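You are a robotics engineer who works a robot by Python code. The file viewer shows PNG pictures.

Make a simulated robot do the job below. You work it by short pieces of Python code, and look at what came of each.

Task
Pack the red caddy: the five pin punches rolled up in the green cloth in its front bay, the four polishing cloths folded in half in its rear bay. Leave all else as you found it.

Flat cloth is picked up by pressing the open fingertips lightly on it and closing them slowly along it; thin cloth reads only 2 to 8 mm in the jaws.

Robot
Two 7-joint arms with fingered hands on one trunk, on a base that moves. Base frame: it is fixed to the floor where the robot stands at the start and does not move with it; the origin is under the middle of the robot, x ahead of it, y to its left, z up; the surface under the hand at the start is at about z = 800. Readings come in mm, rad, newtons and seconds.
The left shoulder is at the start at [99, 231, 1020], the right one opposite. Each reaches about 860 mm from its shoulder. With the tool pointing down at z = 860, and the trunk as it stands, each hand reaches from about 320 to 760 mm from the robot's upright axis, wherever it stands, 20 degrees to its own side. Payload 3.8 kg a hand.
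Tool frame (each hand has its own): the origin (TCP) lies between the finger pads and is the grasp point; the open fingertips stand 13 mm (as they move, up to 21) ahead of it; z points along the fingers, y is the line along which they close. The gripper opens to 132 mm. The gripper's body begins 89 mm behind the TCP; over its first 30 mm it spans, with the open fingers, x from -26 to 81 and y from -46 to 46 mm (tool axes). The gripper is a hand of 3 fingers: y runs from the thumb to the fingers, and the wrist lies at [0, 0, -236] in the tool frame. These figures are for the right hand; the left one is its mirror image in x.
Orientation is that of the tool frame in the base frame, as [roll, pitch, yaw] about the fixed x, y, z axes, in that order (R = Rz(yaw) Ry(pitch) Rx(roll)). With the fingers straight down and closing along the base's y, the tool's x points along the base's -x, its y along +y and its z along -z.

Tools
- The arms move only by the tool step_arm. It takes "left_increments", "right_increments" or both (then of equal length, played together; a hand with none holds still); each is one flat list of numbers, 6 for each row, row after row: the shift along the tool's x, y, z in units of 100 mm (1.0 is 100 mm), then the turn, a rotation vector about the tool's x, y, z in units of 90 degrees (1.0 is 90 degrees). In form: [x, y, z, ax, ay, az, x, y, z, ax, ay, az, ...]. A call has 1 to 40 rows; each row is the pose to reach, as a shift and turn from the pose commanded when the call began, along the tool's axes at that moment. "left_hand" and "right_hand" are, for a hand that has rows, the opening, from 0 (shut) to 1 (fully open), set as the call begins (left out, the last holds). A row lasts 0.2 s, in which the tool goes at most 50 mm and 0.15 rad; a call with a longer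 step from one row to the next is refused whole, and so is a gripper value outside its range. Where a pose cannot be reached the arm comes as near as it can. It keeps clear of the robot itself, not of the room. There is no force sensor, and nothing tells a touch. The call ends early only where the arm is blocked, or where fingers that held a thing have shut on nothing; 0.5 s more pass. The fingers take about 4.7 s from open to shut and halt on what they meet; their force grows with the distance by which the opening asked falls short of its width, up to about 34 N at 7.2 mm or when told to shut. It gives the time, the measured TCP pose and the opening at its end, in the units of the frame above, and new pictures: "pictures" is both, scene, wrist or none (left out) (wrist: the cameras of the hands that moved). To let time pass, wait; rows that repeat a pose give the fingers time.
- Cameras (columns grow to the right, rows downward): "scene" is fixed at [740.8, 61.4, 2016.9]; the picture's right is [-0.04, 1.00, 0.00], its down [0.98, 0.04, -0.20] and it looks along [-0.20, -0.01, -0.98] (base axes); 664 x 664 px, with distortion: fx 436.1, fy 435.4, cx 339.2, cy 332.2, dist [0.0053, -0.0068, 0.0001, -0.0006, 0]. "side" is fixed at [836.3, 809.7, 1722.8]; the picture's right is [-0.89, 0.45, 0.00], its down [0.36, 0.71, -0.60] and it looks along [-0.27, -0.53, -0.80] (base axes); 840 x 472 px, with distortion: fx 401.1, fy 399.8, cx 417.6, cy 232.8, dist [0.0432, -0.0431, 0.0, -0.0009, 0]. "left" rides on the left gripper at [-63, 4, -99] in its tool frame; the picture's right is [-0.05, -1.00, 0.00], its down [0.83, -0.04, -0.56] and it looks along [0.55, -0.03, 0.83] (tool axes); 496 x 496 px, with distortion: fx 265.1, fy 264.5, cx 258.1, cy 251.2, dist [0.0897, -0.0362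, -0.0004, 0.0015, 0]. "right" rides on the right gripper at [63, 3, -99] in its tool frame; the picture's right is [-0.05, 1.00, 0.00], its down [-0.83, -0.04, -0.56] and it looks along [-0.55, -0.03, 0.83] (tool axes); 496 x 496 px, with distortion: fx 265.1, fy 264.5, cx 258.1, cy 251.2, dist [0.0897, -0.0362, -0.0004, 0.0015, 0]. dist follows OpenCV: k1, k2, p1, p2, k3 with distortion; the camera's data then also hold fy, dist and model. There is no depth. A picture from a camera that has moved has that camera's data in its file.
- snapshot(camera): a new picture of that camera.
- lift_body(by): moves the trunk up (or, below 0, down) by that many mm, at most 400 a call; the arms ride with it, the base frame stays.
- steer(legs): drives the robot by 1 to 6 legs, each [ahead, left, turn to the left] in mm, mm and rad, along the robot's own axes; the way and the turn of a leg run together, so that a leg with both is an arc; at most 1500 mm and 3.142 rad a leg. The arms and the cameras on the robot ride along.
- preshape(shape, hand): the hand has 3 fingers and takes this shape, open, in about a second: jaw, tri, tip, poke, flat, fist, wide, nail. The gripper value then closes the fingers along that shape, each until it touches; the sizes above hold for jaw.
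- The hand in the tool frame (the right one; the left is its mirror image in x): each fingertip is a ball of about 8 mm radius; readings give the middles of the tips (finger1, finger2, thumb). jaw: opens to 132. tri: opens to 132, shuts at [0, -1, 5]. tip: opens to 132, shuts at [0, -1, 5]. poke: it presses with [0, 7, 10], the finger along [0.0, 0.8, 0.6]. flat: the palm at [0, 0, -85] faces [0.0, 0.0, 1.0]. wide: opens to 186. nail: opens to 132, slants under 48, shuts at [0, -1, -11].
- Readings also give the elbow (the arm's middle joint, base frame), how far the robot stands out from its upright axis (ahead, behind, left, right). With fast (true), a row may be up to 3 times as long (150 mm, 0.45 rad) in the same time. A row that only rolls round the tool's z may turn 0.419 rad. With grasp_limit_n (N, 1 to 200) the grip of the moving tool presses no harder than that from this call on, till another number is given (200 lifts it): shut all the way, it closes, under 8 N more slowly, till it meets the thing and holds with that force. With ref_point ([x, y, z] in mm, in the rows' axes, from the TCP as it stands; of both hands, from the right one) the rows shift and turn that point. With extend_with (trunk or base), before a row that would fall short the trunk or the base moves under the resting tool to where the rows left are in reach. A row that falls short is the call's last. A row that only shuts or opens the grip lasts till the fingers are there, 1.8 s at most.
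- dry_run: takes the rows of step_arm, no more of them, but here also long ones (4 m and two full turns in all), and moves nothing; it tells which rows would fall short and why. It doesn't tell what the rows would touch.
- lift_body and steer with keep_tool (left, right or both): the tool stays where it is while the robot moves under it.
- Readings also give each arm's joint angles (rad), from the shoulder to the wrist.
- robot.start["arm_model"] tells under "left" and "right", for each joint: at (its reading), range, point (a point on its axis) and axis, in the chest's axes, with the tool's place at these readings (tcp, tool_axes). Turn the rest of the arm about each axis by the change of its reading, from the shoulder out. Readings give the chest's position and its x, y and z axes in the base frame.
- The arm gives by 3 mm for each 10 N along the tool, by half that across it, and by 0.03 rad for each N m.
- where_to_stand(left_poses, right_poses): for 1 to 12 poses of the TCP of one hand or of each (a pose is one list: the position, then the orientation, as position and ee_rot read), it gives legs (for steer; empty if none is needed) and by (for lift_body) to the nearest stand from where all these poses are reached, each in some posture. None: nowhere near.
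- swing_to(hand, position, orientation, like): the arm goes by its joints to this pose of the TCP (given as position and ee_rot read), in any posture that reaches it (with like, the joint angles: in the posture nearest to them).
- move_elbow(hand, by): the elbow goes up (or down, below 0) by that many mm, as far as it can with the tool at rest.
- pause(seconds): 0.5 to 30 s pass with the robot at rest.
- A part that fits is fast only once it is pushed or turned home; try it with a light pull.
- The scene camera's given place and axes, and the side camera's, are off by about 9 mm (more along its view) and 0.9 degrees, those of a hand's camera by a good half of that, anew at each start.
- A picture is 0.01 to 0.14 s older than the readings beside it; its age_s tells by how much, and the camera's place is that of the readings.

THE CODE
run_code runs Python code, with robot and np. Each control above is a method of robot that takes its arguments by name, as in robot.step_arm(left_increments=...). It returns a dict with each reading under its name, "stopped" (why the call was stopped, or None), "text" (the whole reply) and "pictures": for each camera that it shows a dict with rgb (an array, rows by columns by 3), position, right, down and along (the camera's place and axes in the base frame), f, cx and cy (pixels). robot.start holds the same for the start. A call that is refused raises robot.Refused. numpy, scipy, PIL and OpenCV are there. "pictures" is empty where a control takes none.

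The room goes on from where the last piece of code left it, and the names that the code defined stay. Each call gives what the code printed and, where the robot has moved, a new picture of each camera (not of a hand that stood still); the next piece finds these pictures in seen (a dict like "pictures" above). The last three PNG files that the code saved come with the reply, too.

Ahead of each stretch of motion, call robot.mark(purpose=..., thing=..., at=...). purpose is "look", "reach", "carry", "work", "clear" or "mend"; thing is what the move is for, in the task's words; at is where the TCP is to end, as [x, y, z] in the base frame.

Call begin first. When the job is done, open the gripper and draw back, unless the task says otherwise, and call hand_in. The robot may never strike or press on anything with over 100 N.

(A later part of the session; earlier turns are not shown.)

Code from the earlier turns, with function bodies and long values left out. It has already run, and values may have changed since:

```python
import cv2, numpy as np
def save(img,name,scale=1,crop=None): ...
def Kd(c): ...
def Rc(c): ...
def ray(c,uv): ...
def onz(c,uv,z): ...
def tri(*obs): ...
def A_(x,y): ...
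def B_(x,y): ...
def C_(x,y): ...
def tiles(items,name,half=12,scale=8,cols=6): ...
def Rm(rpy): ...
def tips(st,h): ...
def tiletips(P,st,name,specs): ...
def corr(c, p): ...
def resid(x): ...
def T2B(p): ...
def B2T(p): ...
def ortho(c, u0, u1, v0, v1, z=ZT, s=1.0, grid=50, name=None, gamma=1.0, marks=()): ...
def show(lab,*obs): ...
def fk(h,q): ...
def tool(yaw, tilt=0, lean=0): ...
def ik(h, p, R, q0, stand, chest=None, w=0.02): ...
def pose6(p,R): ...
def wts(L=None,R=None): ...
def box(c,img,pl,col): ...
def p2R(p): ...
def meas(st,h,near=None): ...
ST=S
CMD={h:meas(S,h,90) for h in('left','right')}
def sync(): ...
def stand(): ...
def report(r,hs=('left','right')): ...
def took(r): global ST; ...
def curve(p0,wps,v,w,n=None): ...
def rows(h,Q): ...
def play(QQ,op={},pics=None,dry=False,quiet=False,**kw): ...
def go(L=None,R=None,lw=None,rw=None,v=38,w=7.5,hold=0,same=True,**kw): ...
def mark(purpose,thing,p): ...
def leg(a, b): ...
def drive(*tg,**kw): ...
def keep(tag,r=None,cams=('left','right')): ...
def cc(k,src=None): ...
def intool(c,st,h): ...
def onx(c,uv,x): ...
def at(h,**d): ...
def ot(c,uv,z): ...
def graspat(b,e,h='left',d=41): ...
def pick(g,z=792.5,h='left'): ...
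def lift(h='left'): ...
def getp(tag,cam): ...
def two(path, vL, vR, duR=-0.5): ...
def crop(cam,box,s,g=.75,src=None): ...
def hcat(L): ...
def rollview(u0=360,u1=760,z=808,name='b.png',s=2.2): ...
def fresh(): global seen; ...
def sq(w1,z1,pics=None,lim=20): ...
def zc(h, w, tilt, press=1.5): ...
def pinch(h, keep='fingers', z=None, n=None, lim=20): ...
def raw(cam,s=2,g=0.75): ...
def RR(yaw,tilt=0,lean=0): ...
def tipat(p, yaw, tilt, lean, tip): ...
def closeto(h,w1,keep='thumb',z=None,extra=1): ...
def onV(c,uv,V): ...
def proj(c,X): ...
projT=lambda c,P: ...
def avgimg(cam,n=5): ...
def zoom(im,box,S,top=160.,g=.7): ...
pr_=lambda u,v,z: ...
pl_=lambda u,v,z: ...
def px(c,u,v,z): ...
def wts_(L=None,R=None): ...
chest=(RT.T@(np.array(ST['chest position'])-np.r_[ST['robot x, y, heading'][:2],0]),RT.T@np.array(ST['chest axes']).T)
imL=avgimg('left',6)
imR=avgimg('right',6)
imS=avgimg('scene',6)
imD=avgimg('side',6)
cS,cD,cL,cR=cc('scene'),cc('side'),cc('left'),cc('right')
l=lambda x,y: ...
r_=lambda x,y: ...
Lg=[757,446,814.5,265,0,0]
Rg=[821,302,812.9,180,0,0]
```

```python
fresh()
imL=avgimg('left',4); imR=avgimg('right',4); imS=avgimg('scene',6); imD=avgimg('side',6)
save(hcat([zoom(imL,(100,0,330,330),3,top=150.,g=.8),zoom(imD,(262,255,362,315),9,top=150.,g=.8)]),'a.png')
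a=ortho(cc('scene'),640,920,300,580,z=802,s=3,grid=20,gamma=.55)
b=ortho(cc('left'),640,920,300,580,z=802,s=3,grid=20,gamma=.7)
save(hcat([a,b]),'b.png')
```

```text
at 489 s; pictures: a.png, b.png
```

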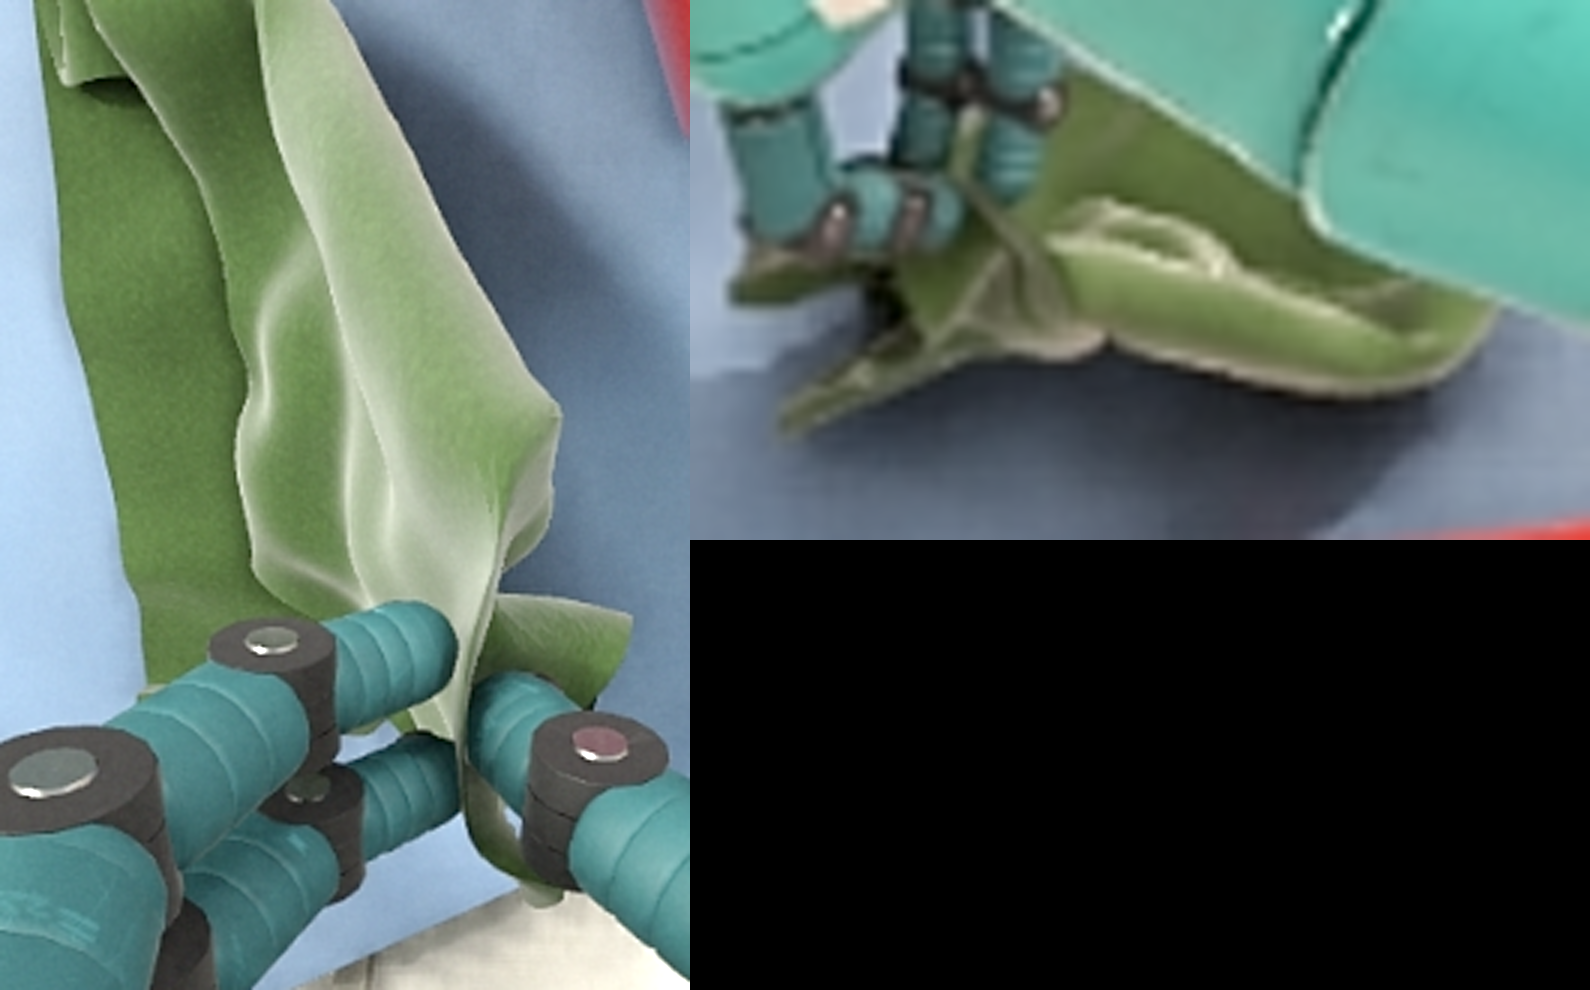

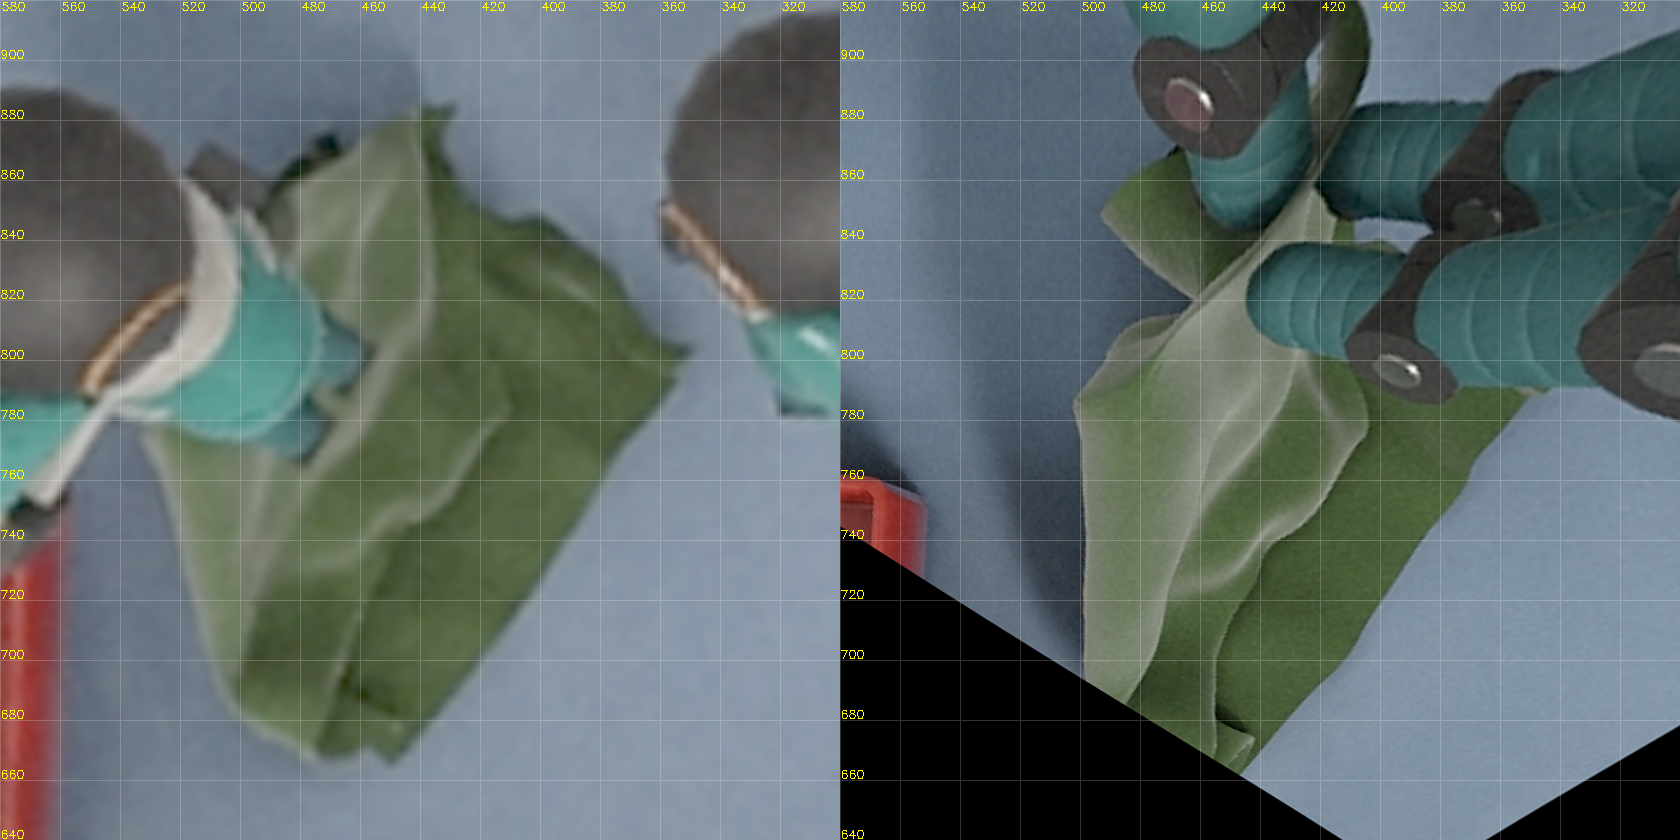

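```python
Lu=[760,450,1165,200,-35,-10]; Rv=[760,215,930,180,-8,38]
go(L=[[780,462,1030,220,-15,-4],Lu],R=[Rv],v=24,dry=True)
```

```text
12 rows: every row is in reach
left fingertips at the last pose, as now bent (base frame): [[850.0, 237.0, 1152.0], [851.0, 215.0, 1162.0], [864.0, 227.0, 1165.0]]
right fingertips at the last pose, as now bent (base frame): [[786.0, -4.0, 919.0], [793.0, 13.0, 935.0], [792.0, 1.0, 931.0]]
at 489 s; pictures: scene, side
```

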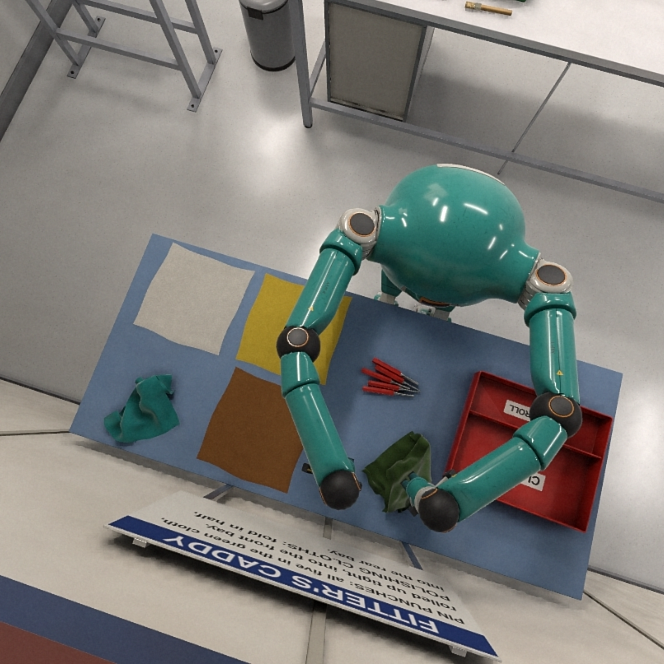

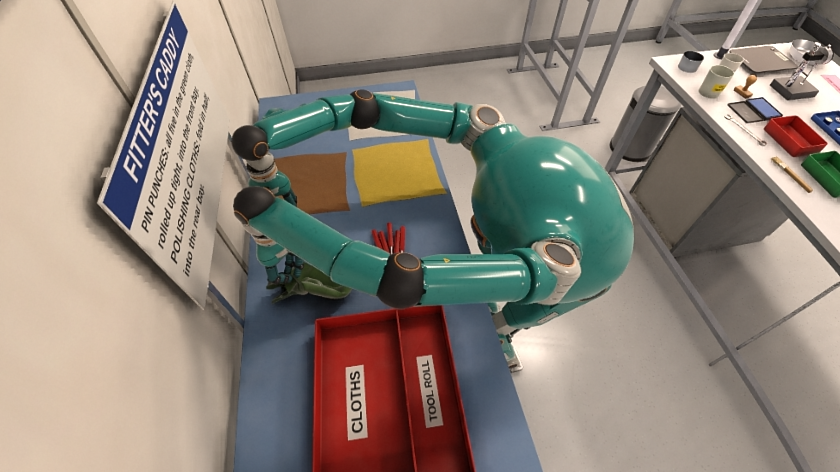

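```python
Lu=[755,445,1130,200,-32,-10]
mark('mend','green cloth',Lu)
go(L=[[780,462,1030,220,-15,-4],Lu],R=[Rv],rw=60,v=24)
fresh()
save(hcat([crop('left',(0,0,496,496),1.6),crop('right',(0,0,496,496),1.6)]),'a.png')
save(hcat([crop('scene',(310,390,450,520),6,g=.6),crop('side',(230,140,390,320),4.4,g=.6)]),'c.png')
```

```text
t 492.1 stopped None
  left [ 754.6  445.3 1131.1  199.9  -31.9   -9.9] off [-0.4  0.3  1.1 -0.1  0.1  0.1] w 0.0 tips [[-12.6, 8.1, 7.0], [11.3, 4.6, 6.5], [0.1, -9.1, 5.8]]
  right [760.  215.2 930.3 180.   -7.7  37.9] off [ 0.   0.2  0.3  0.   0.3 -0.1] w 61.7 tips [[12.2, 38.4, 4.9], [-12.5, 38.8, 5.7], [0.4, -40.2, 4.1]]
at 493 s; pictures: scene, right, left, side, a.png, c.png
```

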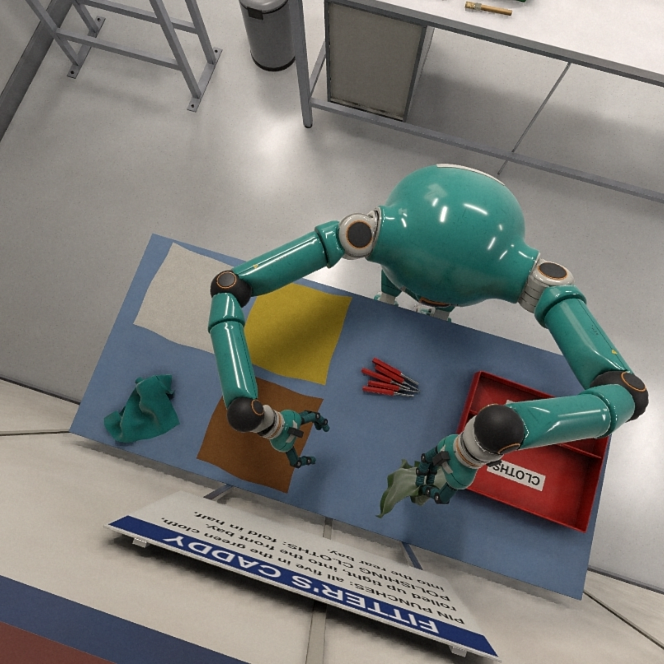

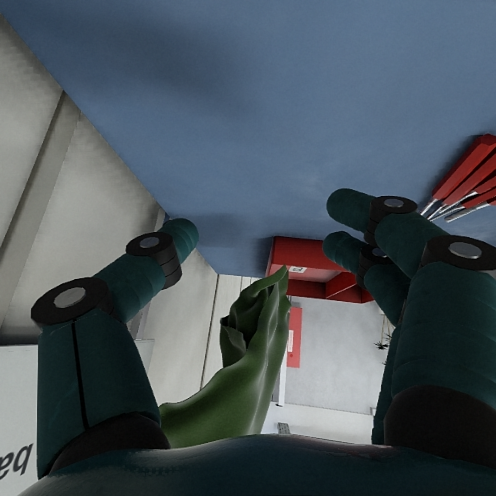

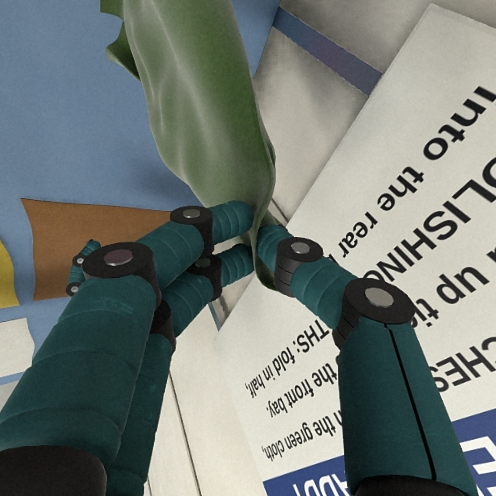

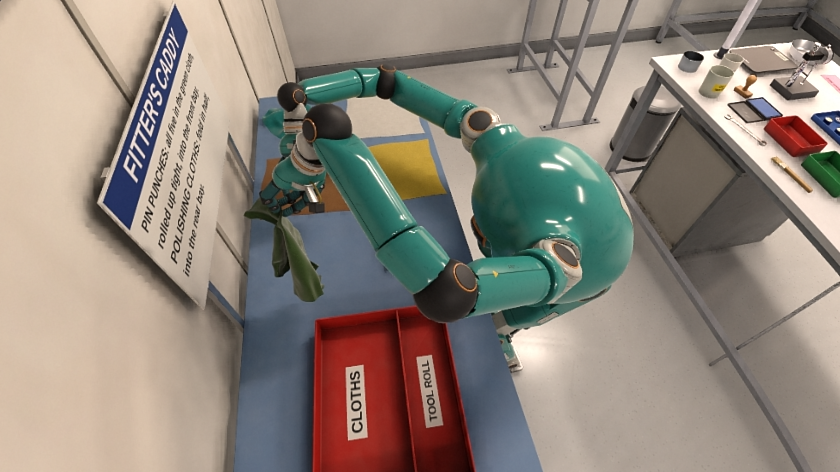

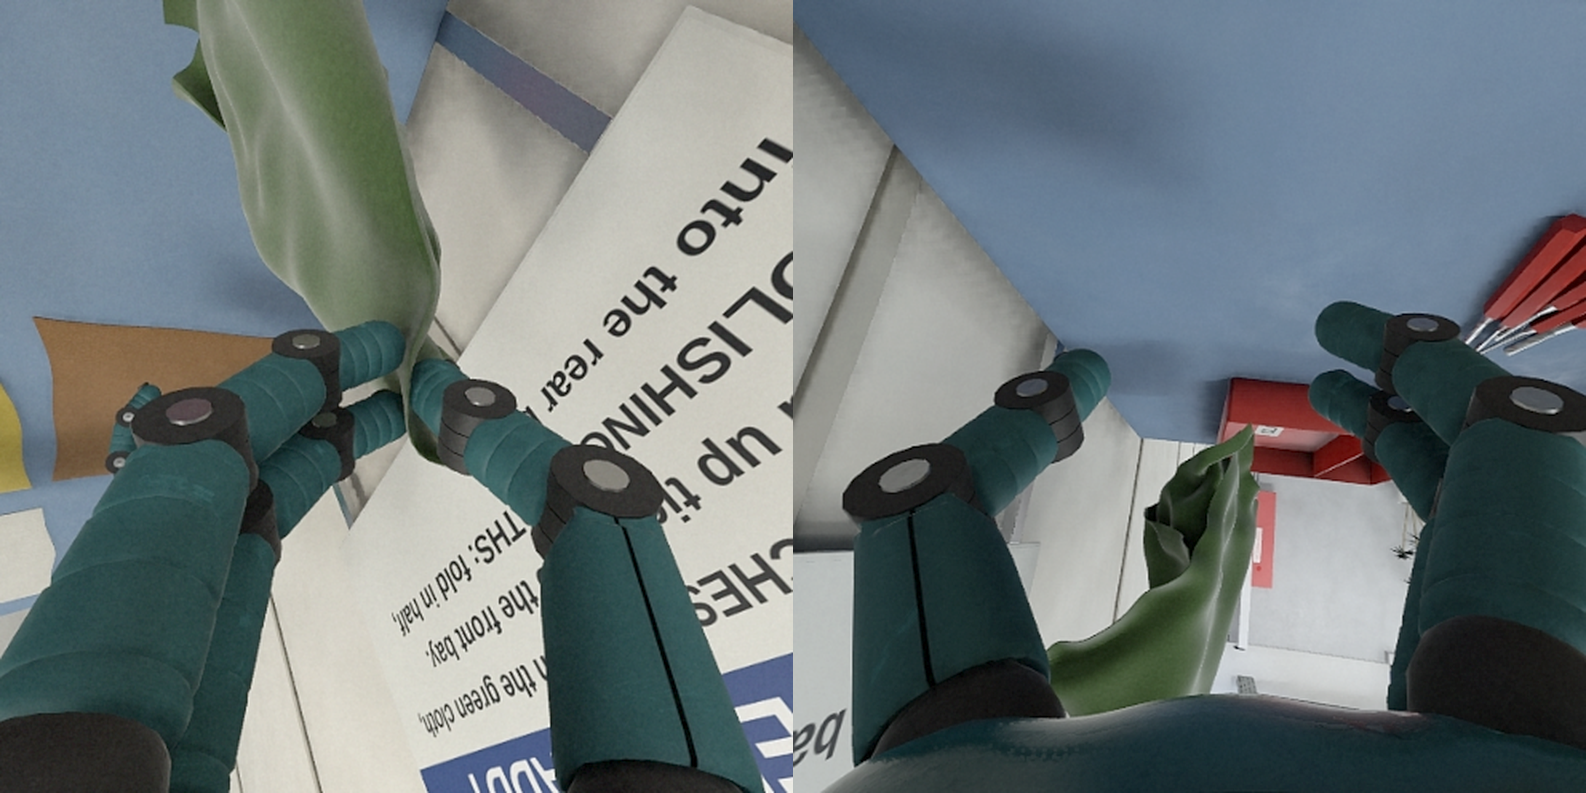

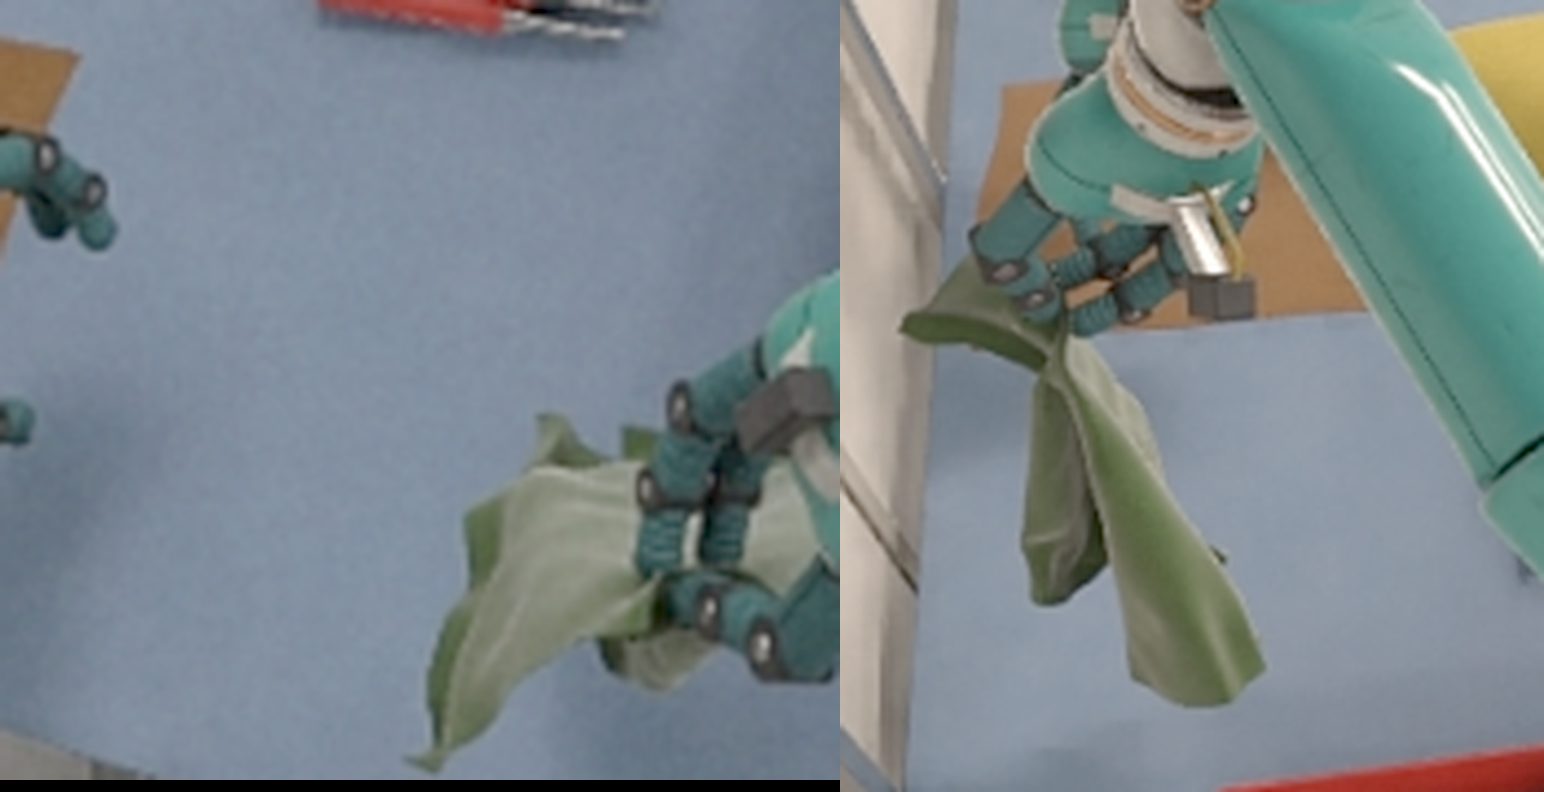

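```python
fresh()
imL=avgimg('left',4); imR=avgimg('right',6); imS=avgimg('scene',6); imD=avgimg('side',6)
save(hcat([zoom(imR,(150,250,310,450),4.5,top=120.,g=.7),zoom(imL,(80,0,300,260),3.4,top=150.,g=.8)]),'a.png')
save(hcat([zoom(imS,(370,445,470,525),9,top=150.,g=.8),zoom(imD,(240,190,335,310),7.5,top=150.,g=.8)]),'b.png')
```

```text
at 493 s; pictures: a.png, b.png
```

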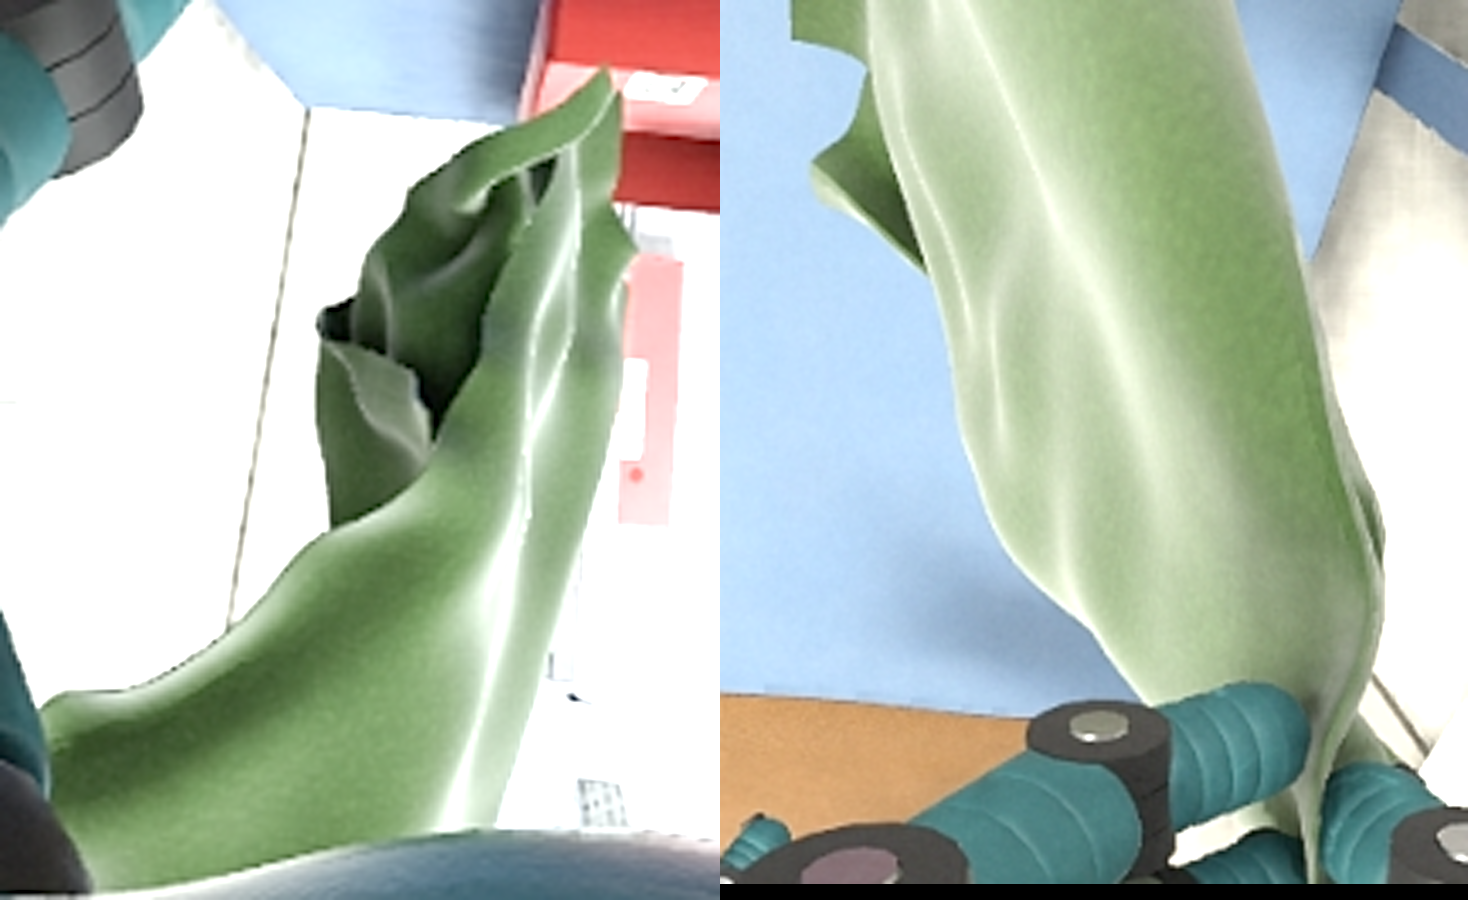

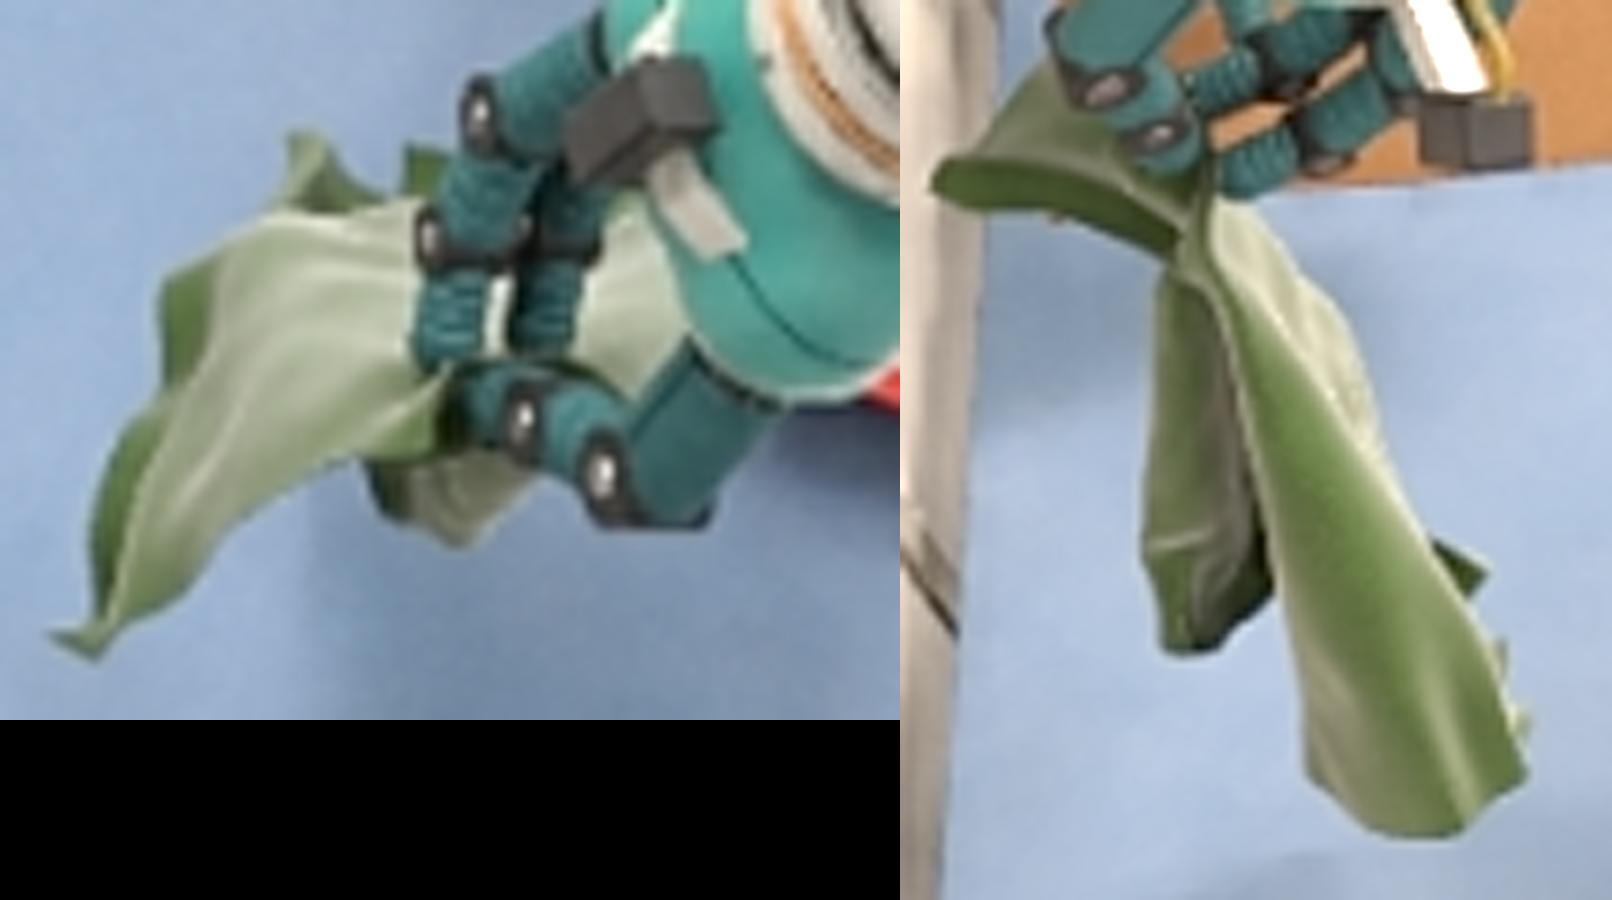

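```python
fresh()
cS,cD,cL,cR=cc('scene'),cc('side'),cc('left'),cc('right')
s_=lambda x,y:(370+x/9-.45,445+y/9-.45); d_=lambda x,y:(240+(x-900)/7.5-.45,190+y/7.5-.45)
r_=lambda x,y:(150+x/4.5-.4,250+y/4.5-.4); l=lambda x,y:(80+(x-720)/3.4-.35,y/3.4-.35)
P0=CMD['left'][:3]
for nm,obs in [('stick-out tip',[(cS,s_(95,655)),(cD,d_(935,185))]),
  ('lowest',[(cS,s_(292,135)),(cR,r_(607,68))]),('lowest L',[(cS,s_(292,135)),(cL,l(812,165))]),('lowest RL',[(cR,r_(607,68)),(cL,l(812,165))]),('lowest RD',[(cR,r_(607,68)),(cD,d_(1488,572))]),
  ('2nd',[(cS,s_(405,145)),(cL,l(792,40))]),('2nd R',[(cS,s_(405,145)),(cR,r_(637,252))]),
  ('rear lobe',[(cS,s_(460,545)),(cD,d_(1165,650))]),('rear lobe R',[(cR,r_(318,322)),(cD,d_(1165,650))])]:
    X,res=tri(*obs); X=B2T(X); print(nm,X.round(0),res,'dist',np.linalg.norm(X-P0).round(0))
```

```text
stick-out tip [ 856.  391. 1062.] [0.8 0.8] dist 133.0
lowest [741. 432. 881.] [1. 1.] dist 249.0
lowest L [739. 431. 880.] [3.6 3.6] dist 251.0
lowest RL [737. 431. 881.] [2.6 2.6] dist 250.0
lowest RD [740. 431. 881.] [0.2 0.2] dist 249.0
2nd [732. 459. 897.] [3.3 3.3] dist 235.0
2nd R [730. 453. 930.] [3.4 3.4] dist 202.0
rear lobe [822. 488. 953.] [0.6 0.6] dist 194.0
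rear lobe R [822. 489. 956.] [0.7 0.7] dist 192.0
at 493 s; pictures: none, as the robot has not moved
```

```python
Rg=[753,432,903,180,-5,62]
go(R=[[756,340,935,180,-6,56],Rg],v=24,dry=True)
```

```text
12 rows: every row is in reach
right fingertips at the last pose, as now bent (base frame): [[805.0, 222.0, 887.0], [806.0, 234.0, 907.0], [881.0, 205.0, 905.0]]
at 493 s; pictures: scene, side
```

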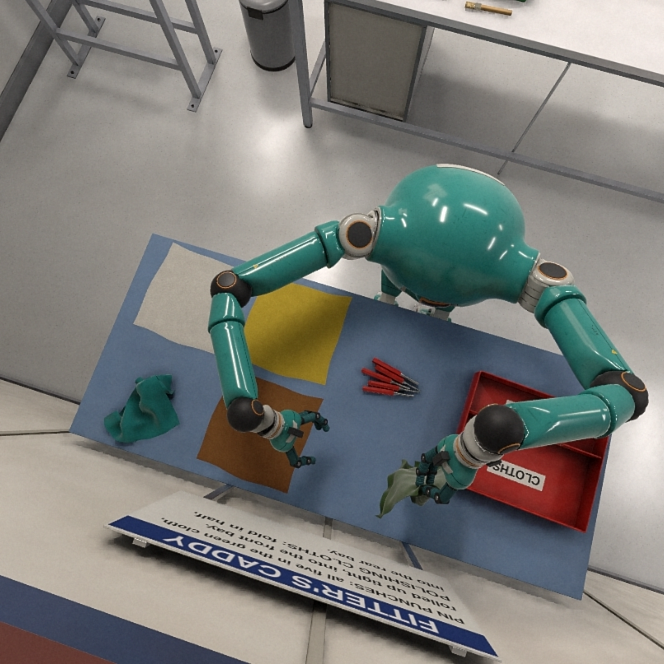

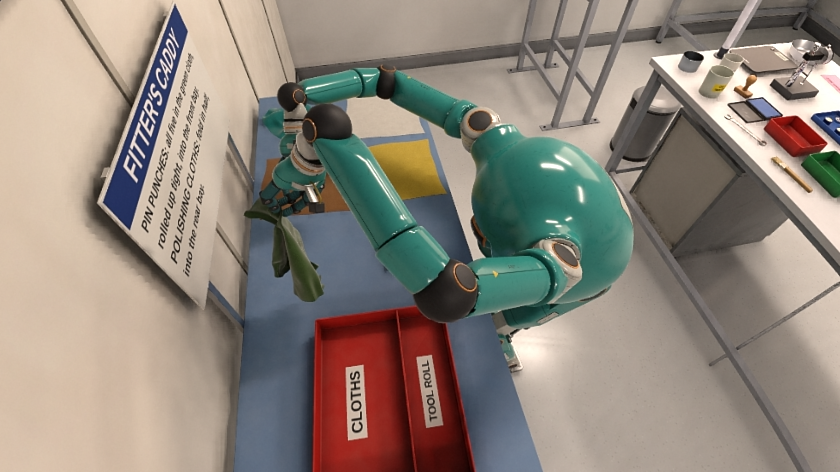

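```python
mark('mend','green cloth',Rg)
go(R=[[756,310,935,180,-6,54],[754,385,918,180,-5,62]],v=26)
fresh()
cR=cc('right')
save(hcat([crop('right',(0,0,496,496),2,g=.6),crop('side',(230,140,390,320),4.4,g=.6)]),'a.png')
print(projT(cR,np.array([[740,431,881.],[753,432,903]])))
```

```text
t 495.5 stopped None
  right [753.9 385.  918.1 179.5  -5.6  61.8] off [-0.1  0.   0.1 -0.5 -0.6 -0.2] w 61.7 tips [[12.2, 38.4, 4.9], [-12.5, 38.8, 5.7], [0.4, -40.2, 4.1]]
[[287.19744419 175.03354597]
 [264.26653817 210.52641749]]
at 495 s; pictures: scene, right, side, a.png
```

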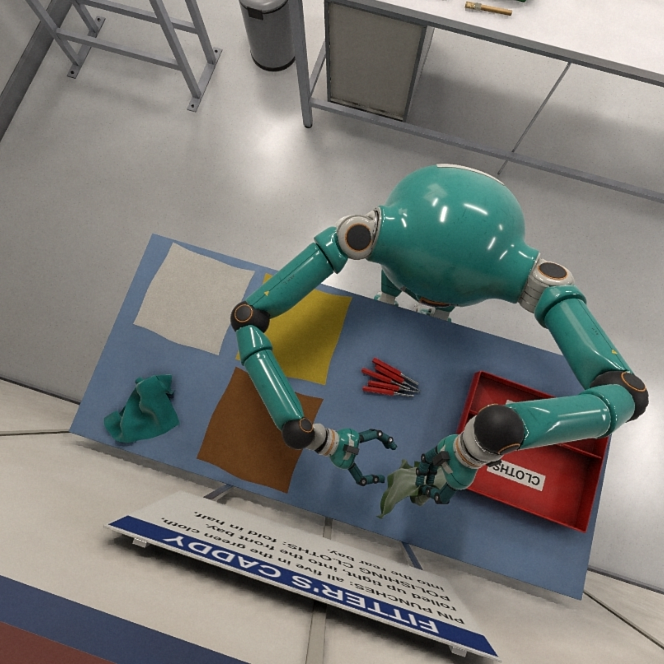

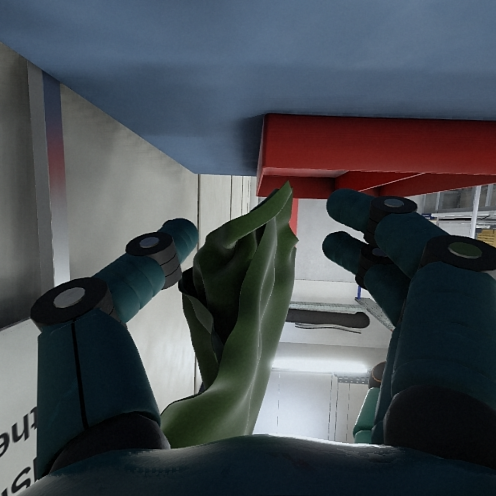

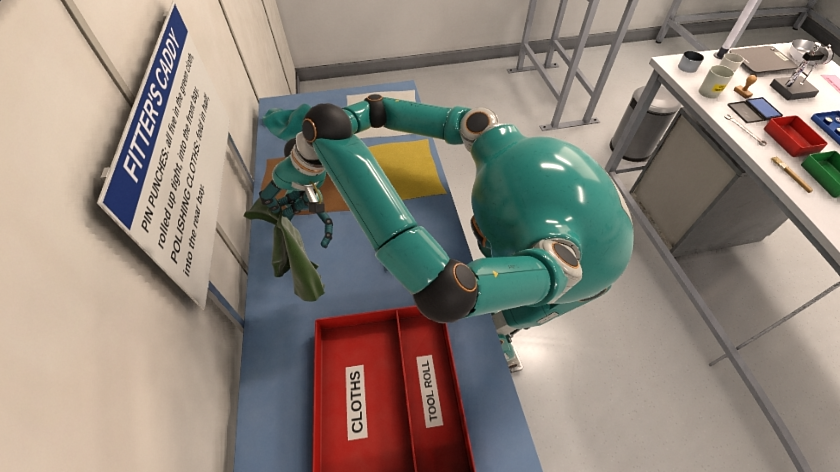

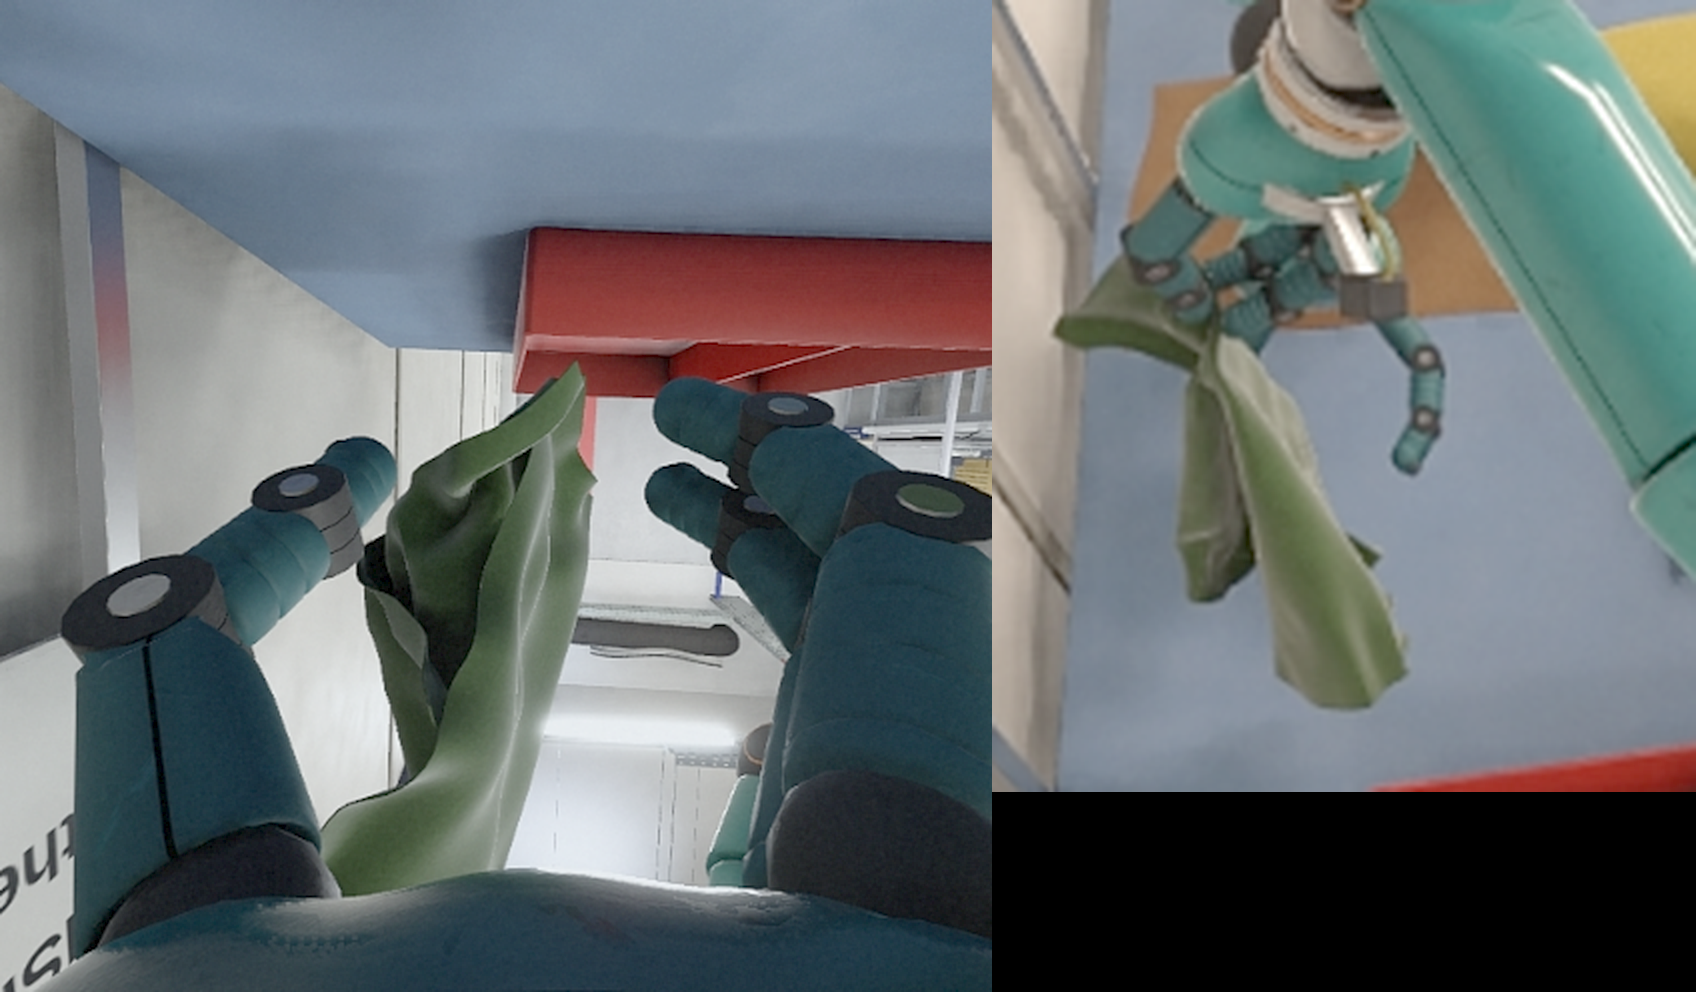

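```python
Rg=[751,437,903,180,-5,62]
go(R=[Rg],rw=40,v=16)
play({'right':pinch('right',None)},{'right':0},grasp_limit_n=20)
fresh()
save(hcat([crop('right',(0,0,496,496),2,g=.6),crop('side',(230,140,390,320),4.4,g=.6)]),'a.png')
```

```text
t 497.2 stopped None
  right [751.3 437.1 902.8 179.3  -5.8  61.8] off [ 0.3  0.1 -0.2 -0.7 -0.8 -0.2] w 40.3 tips [[11.5, 28.7, 5.2], [-12.0, 27.6, 4.7], [0.4, -29.6, 4.0]]
t 501.9 stopped None
  right [751.5 436.7 903.2 179.3  -5.8  61.8] off [ 0.5 -0.3  0.2 -0.7 -0.8 -0.2] w 0.0 tips [[12.1, 2.1, 4.5], [-12.2, 5.3, 6.4], [-0.3, -1.4, 3.9]]
at 502 s; pictures: scene, right, side, a.png
```

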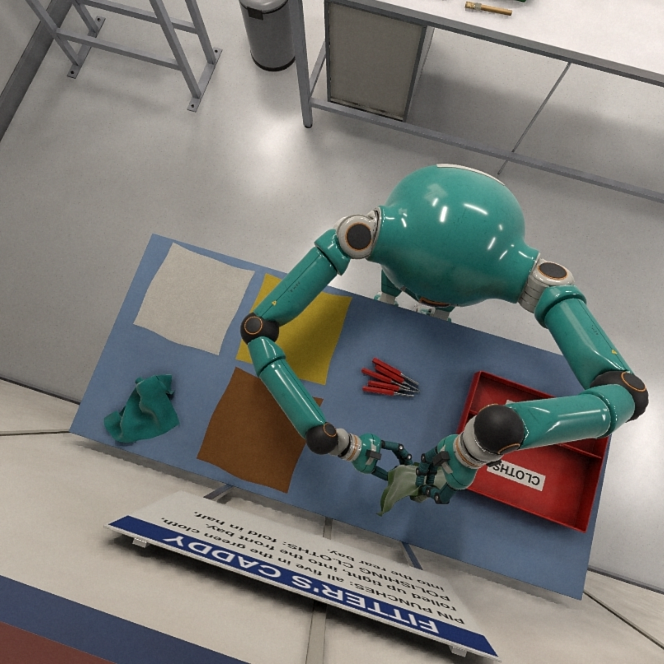

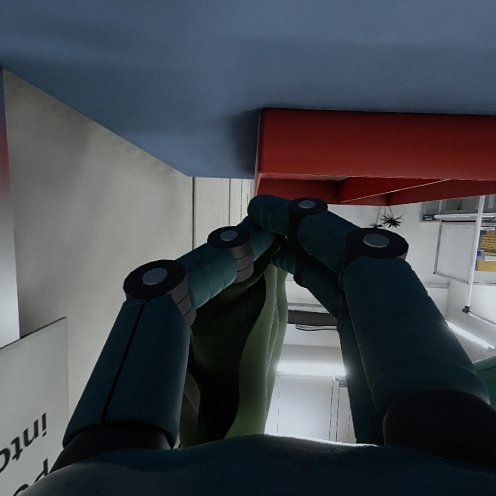

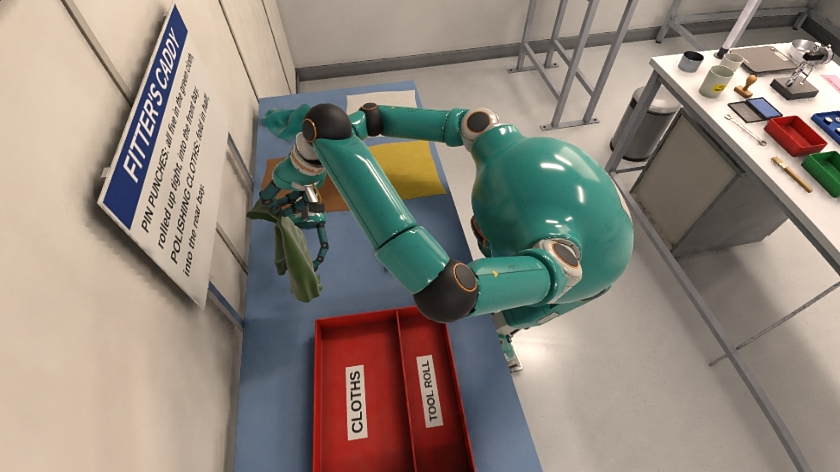

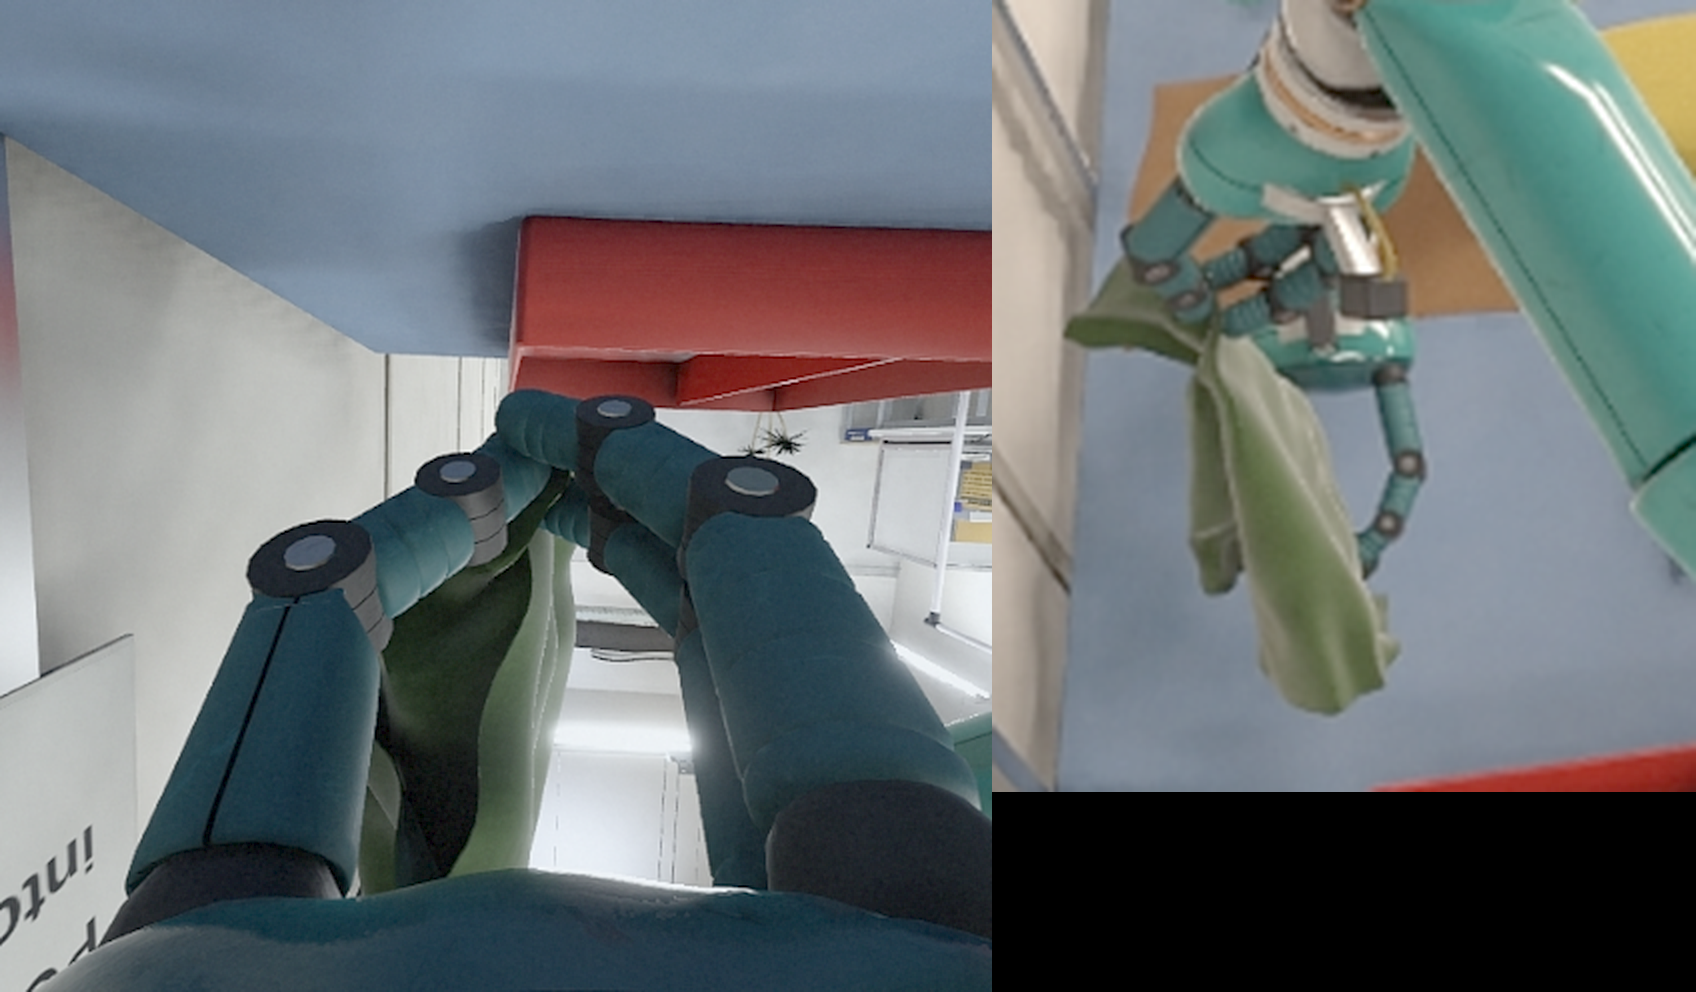

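```python
Ru=[735,330,1195,180,-38,28]; Lv=[745,560,985,180,-8,-50]
go(L=[[755,480,1095,192,-25,-15],[755,505,1040,185,-15,-22]],R=[[748,372,930,180,-10,55],[742,312,1040,180,-22,40]],v=26,dry=True)
for h,p in [('right',Ru),('left',Lv)]:
    q,e=ik(h,p[:3],RR(*p[3:]),np.array(ST[h+'_joint angles']),stand()[:2],chest); print(h,p,q.round(2),round(e,1))
```

```text
10 rows: every row is in reach
left fingertips at the last pose, as now bent (base frame): [[859.0, 292.0, 1028.0], [856.0, 270.0, 1039.0], [872.0, 278.0, 1037.0]]
right fingertips at the last pose, as now bent (base frame): [[799.0, 93.0, 1029.0], [795.0, 115.0, 1041.0], [802.0, 102.0, 1038.0]]
right [735, 330, 1195, 180, -38, 28] [ 2.53  1.12 -0.96  1.51  1.72 -1.5  -2.21] 0.0
left [745, 560, 985, 180, -8, -50] [ 2.04  1.44 -1.14  1.51 -0.72  1.22  0.46] 0.0
at 502 s; pictures: scene, side
```

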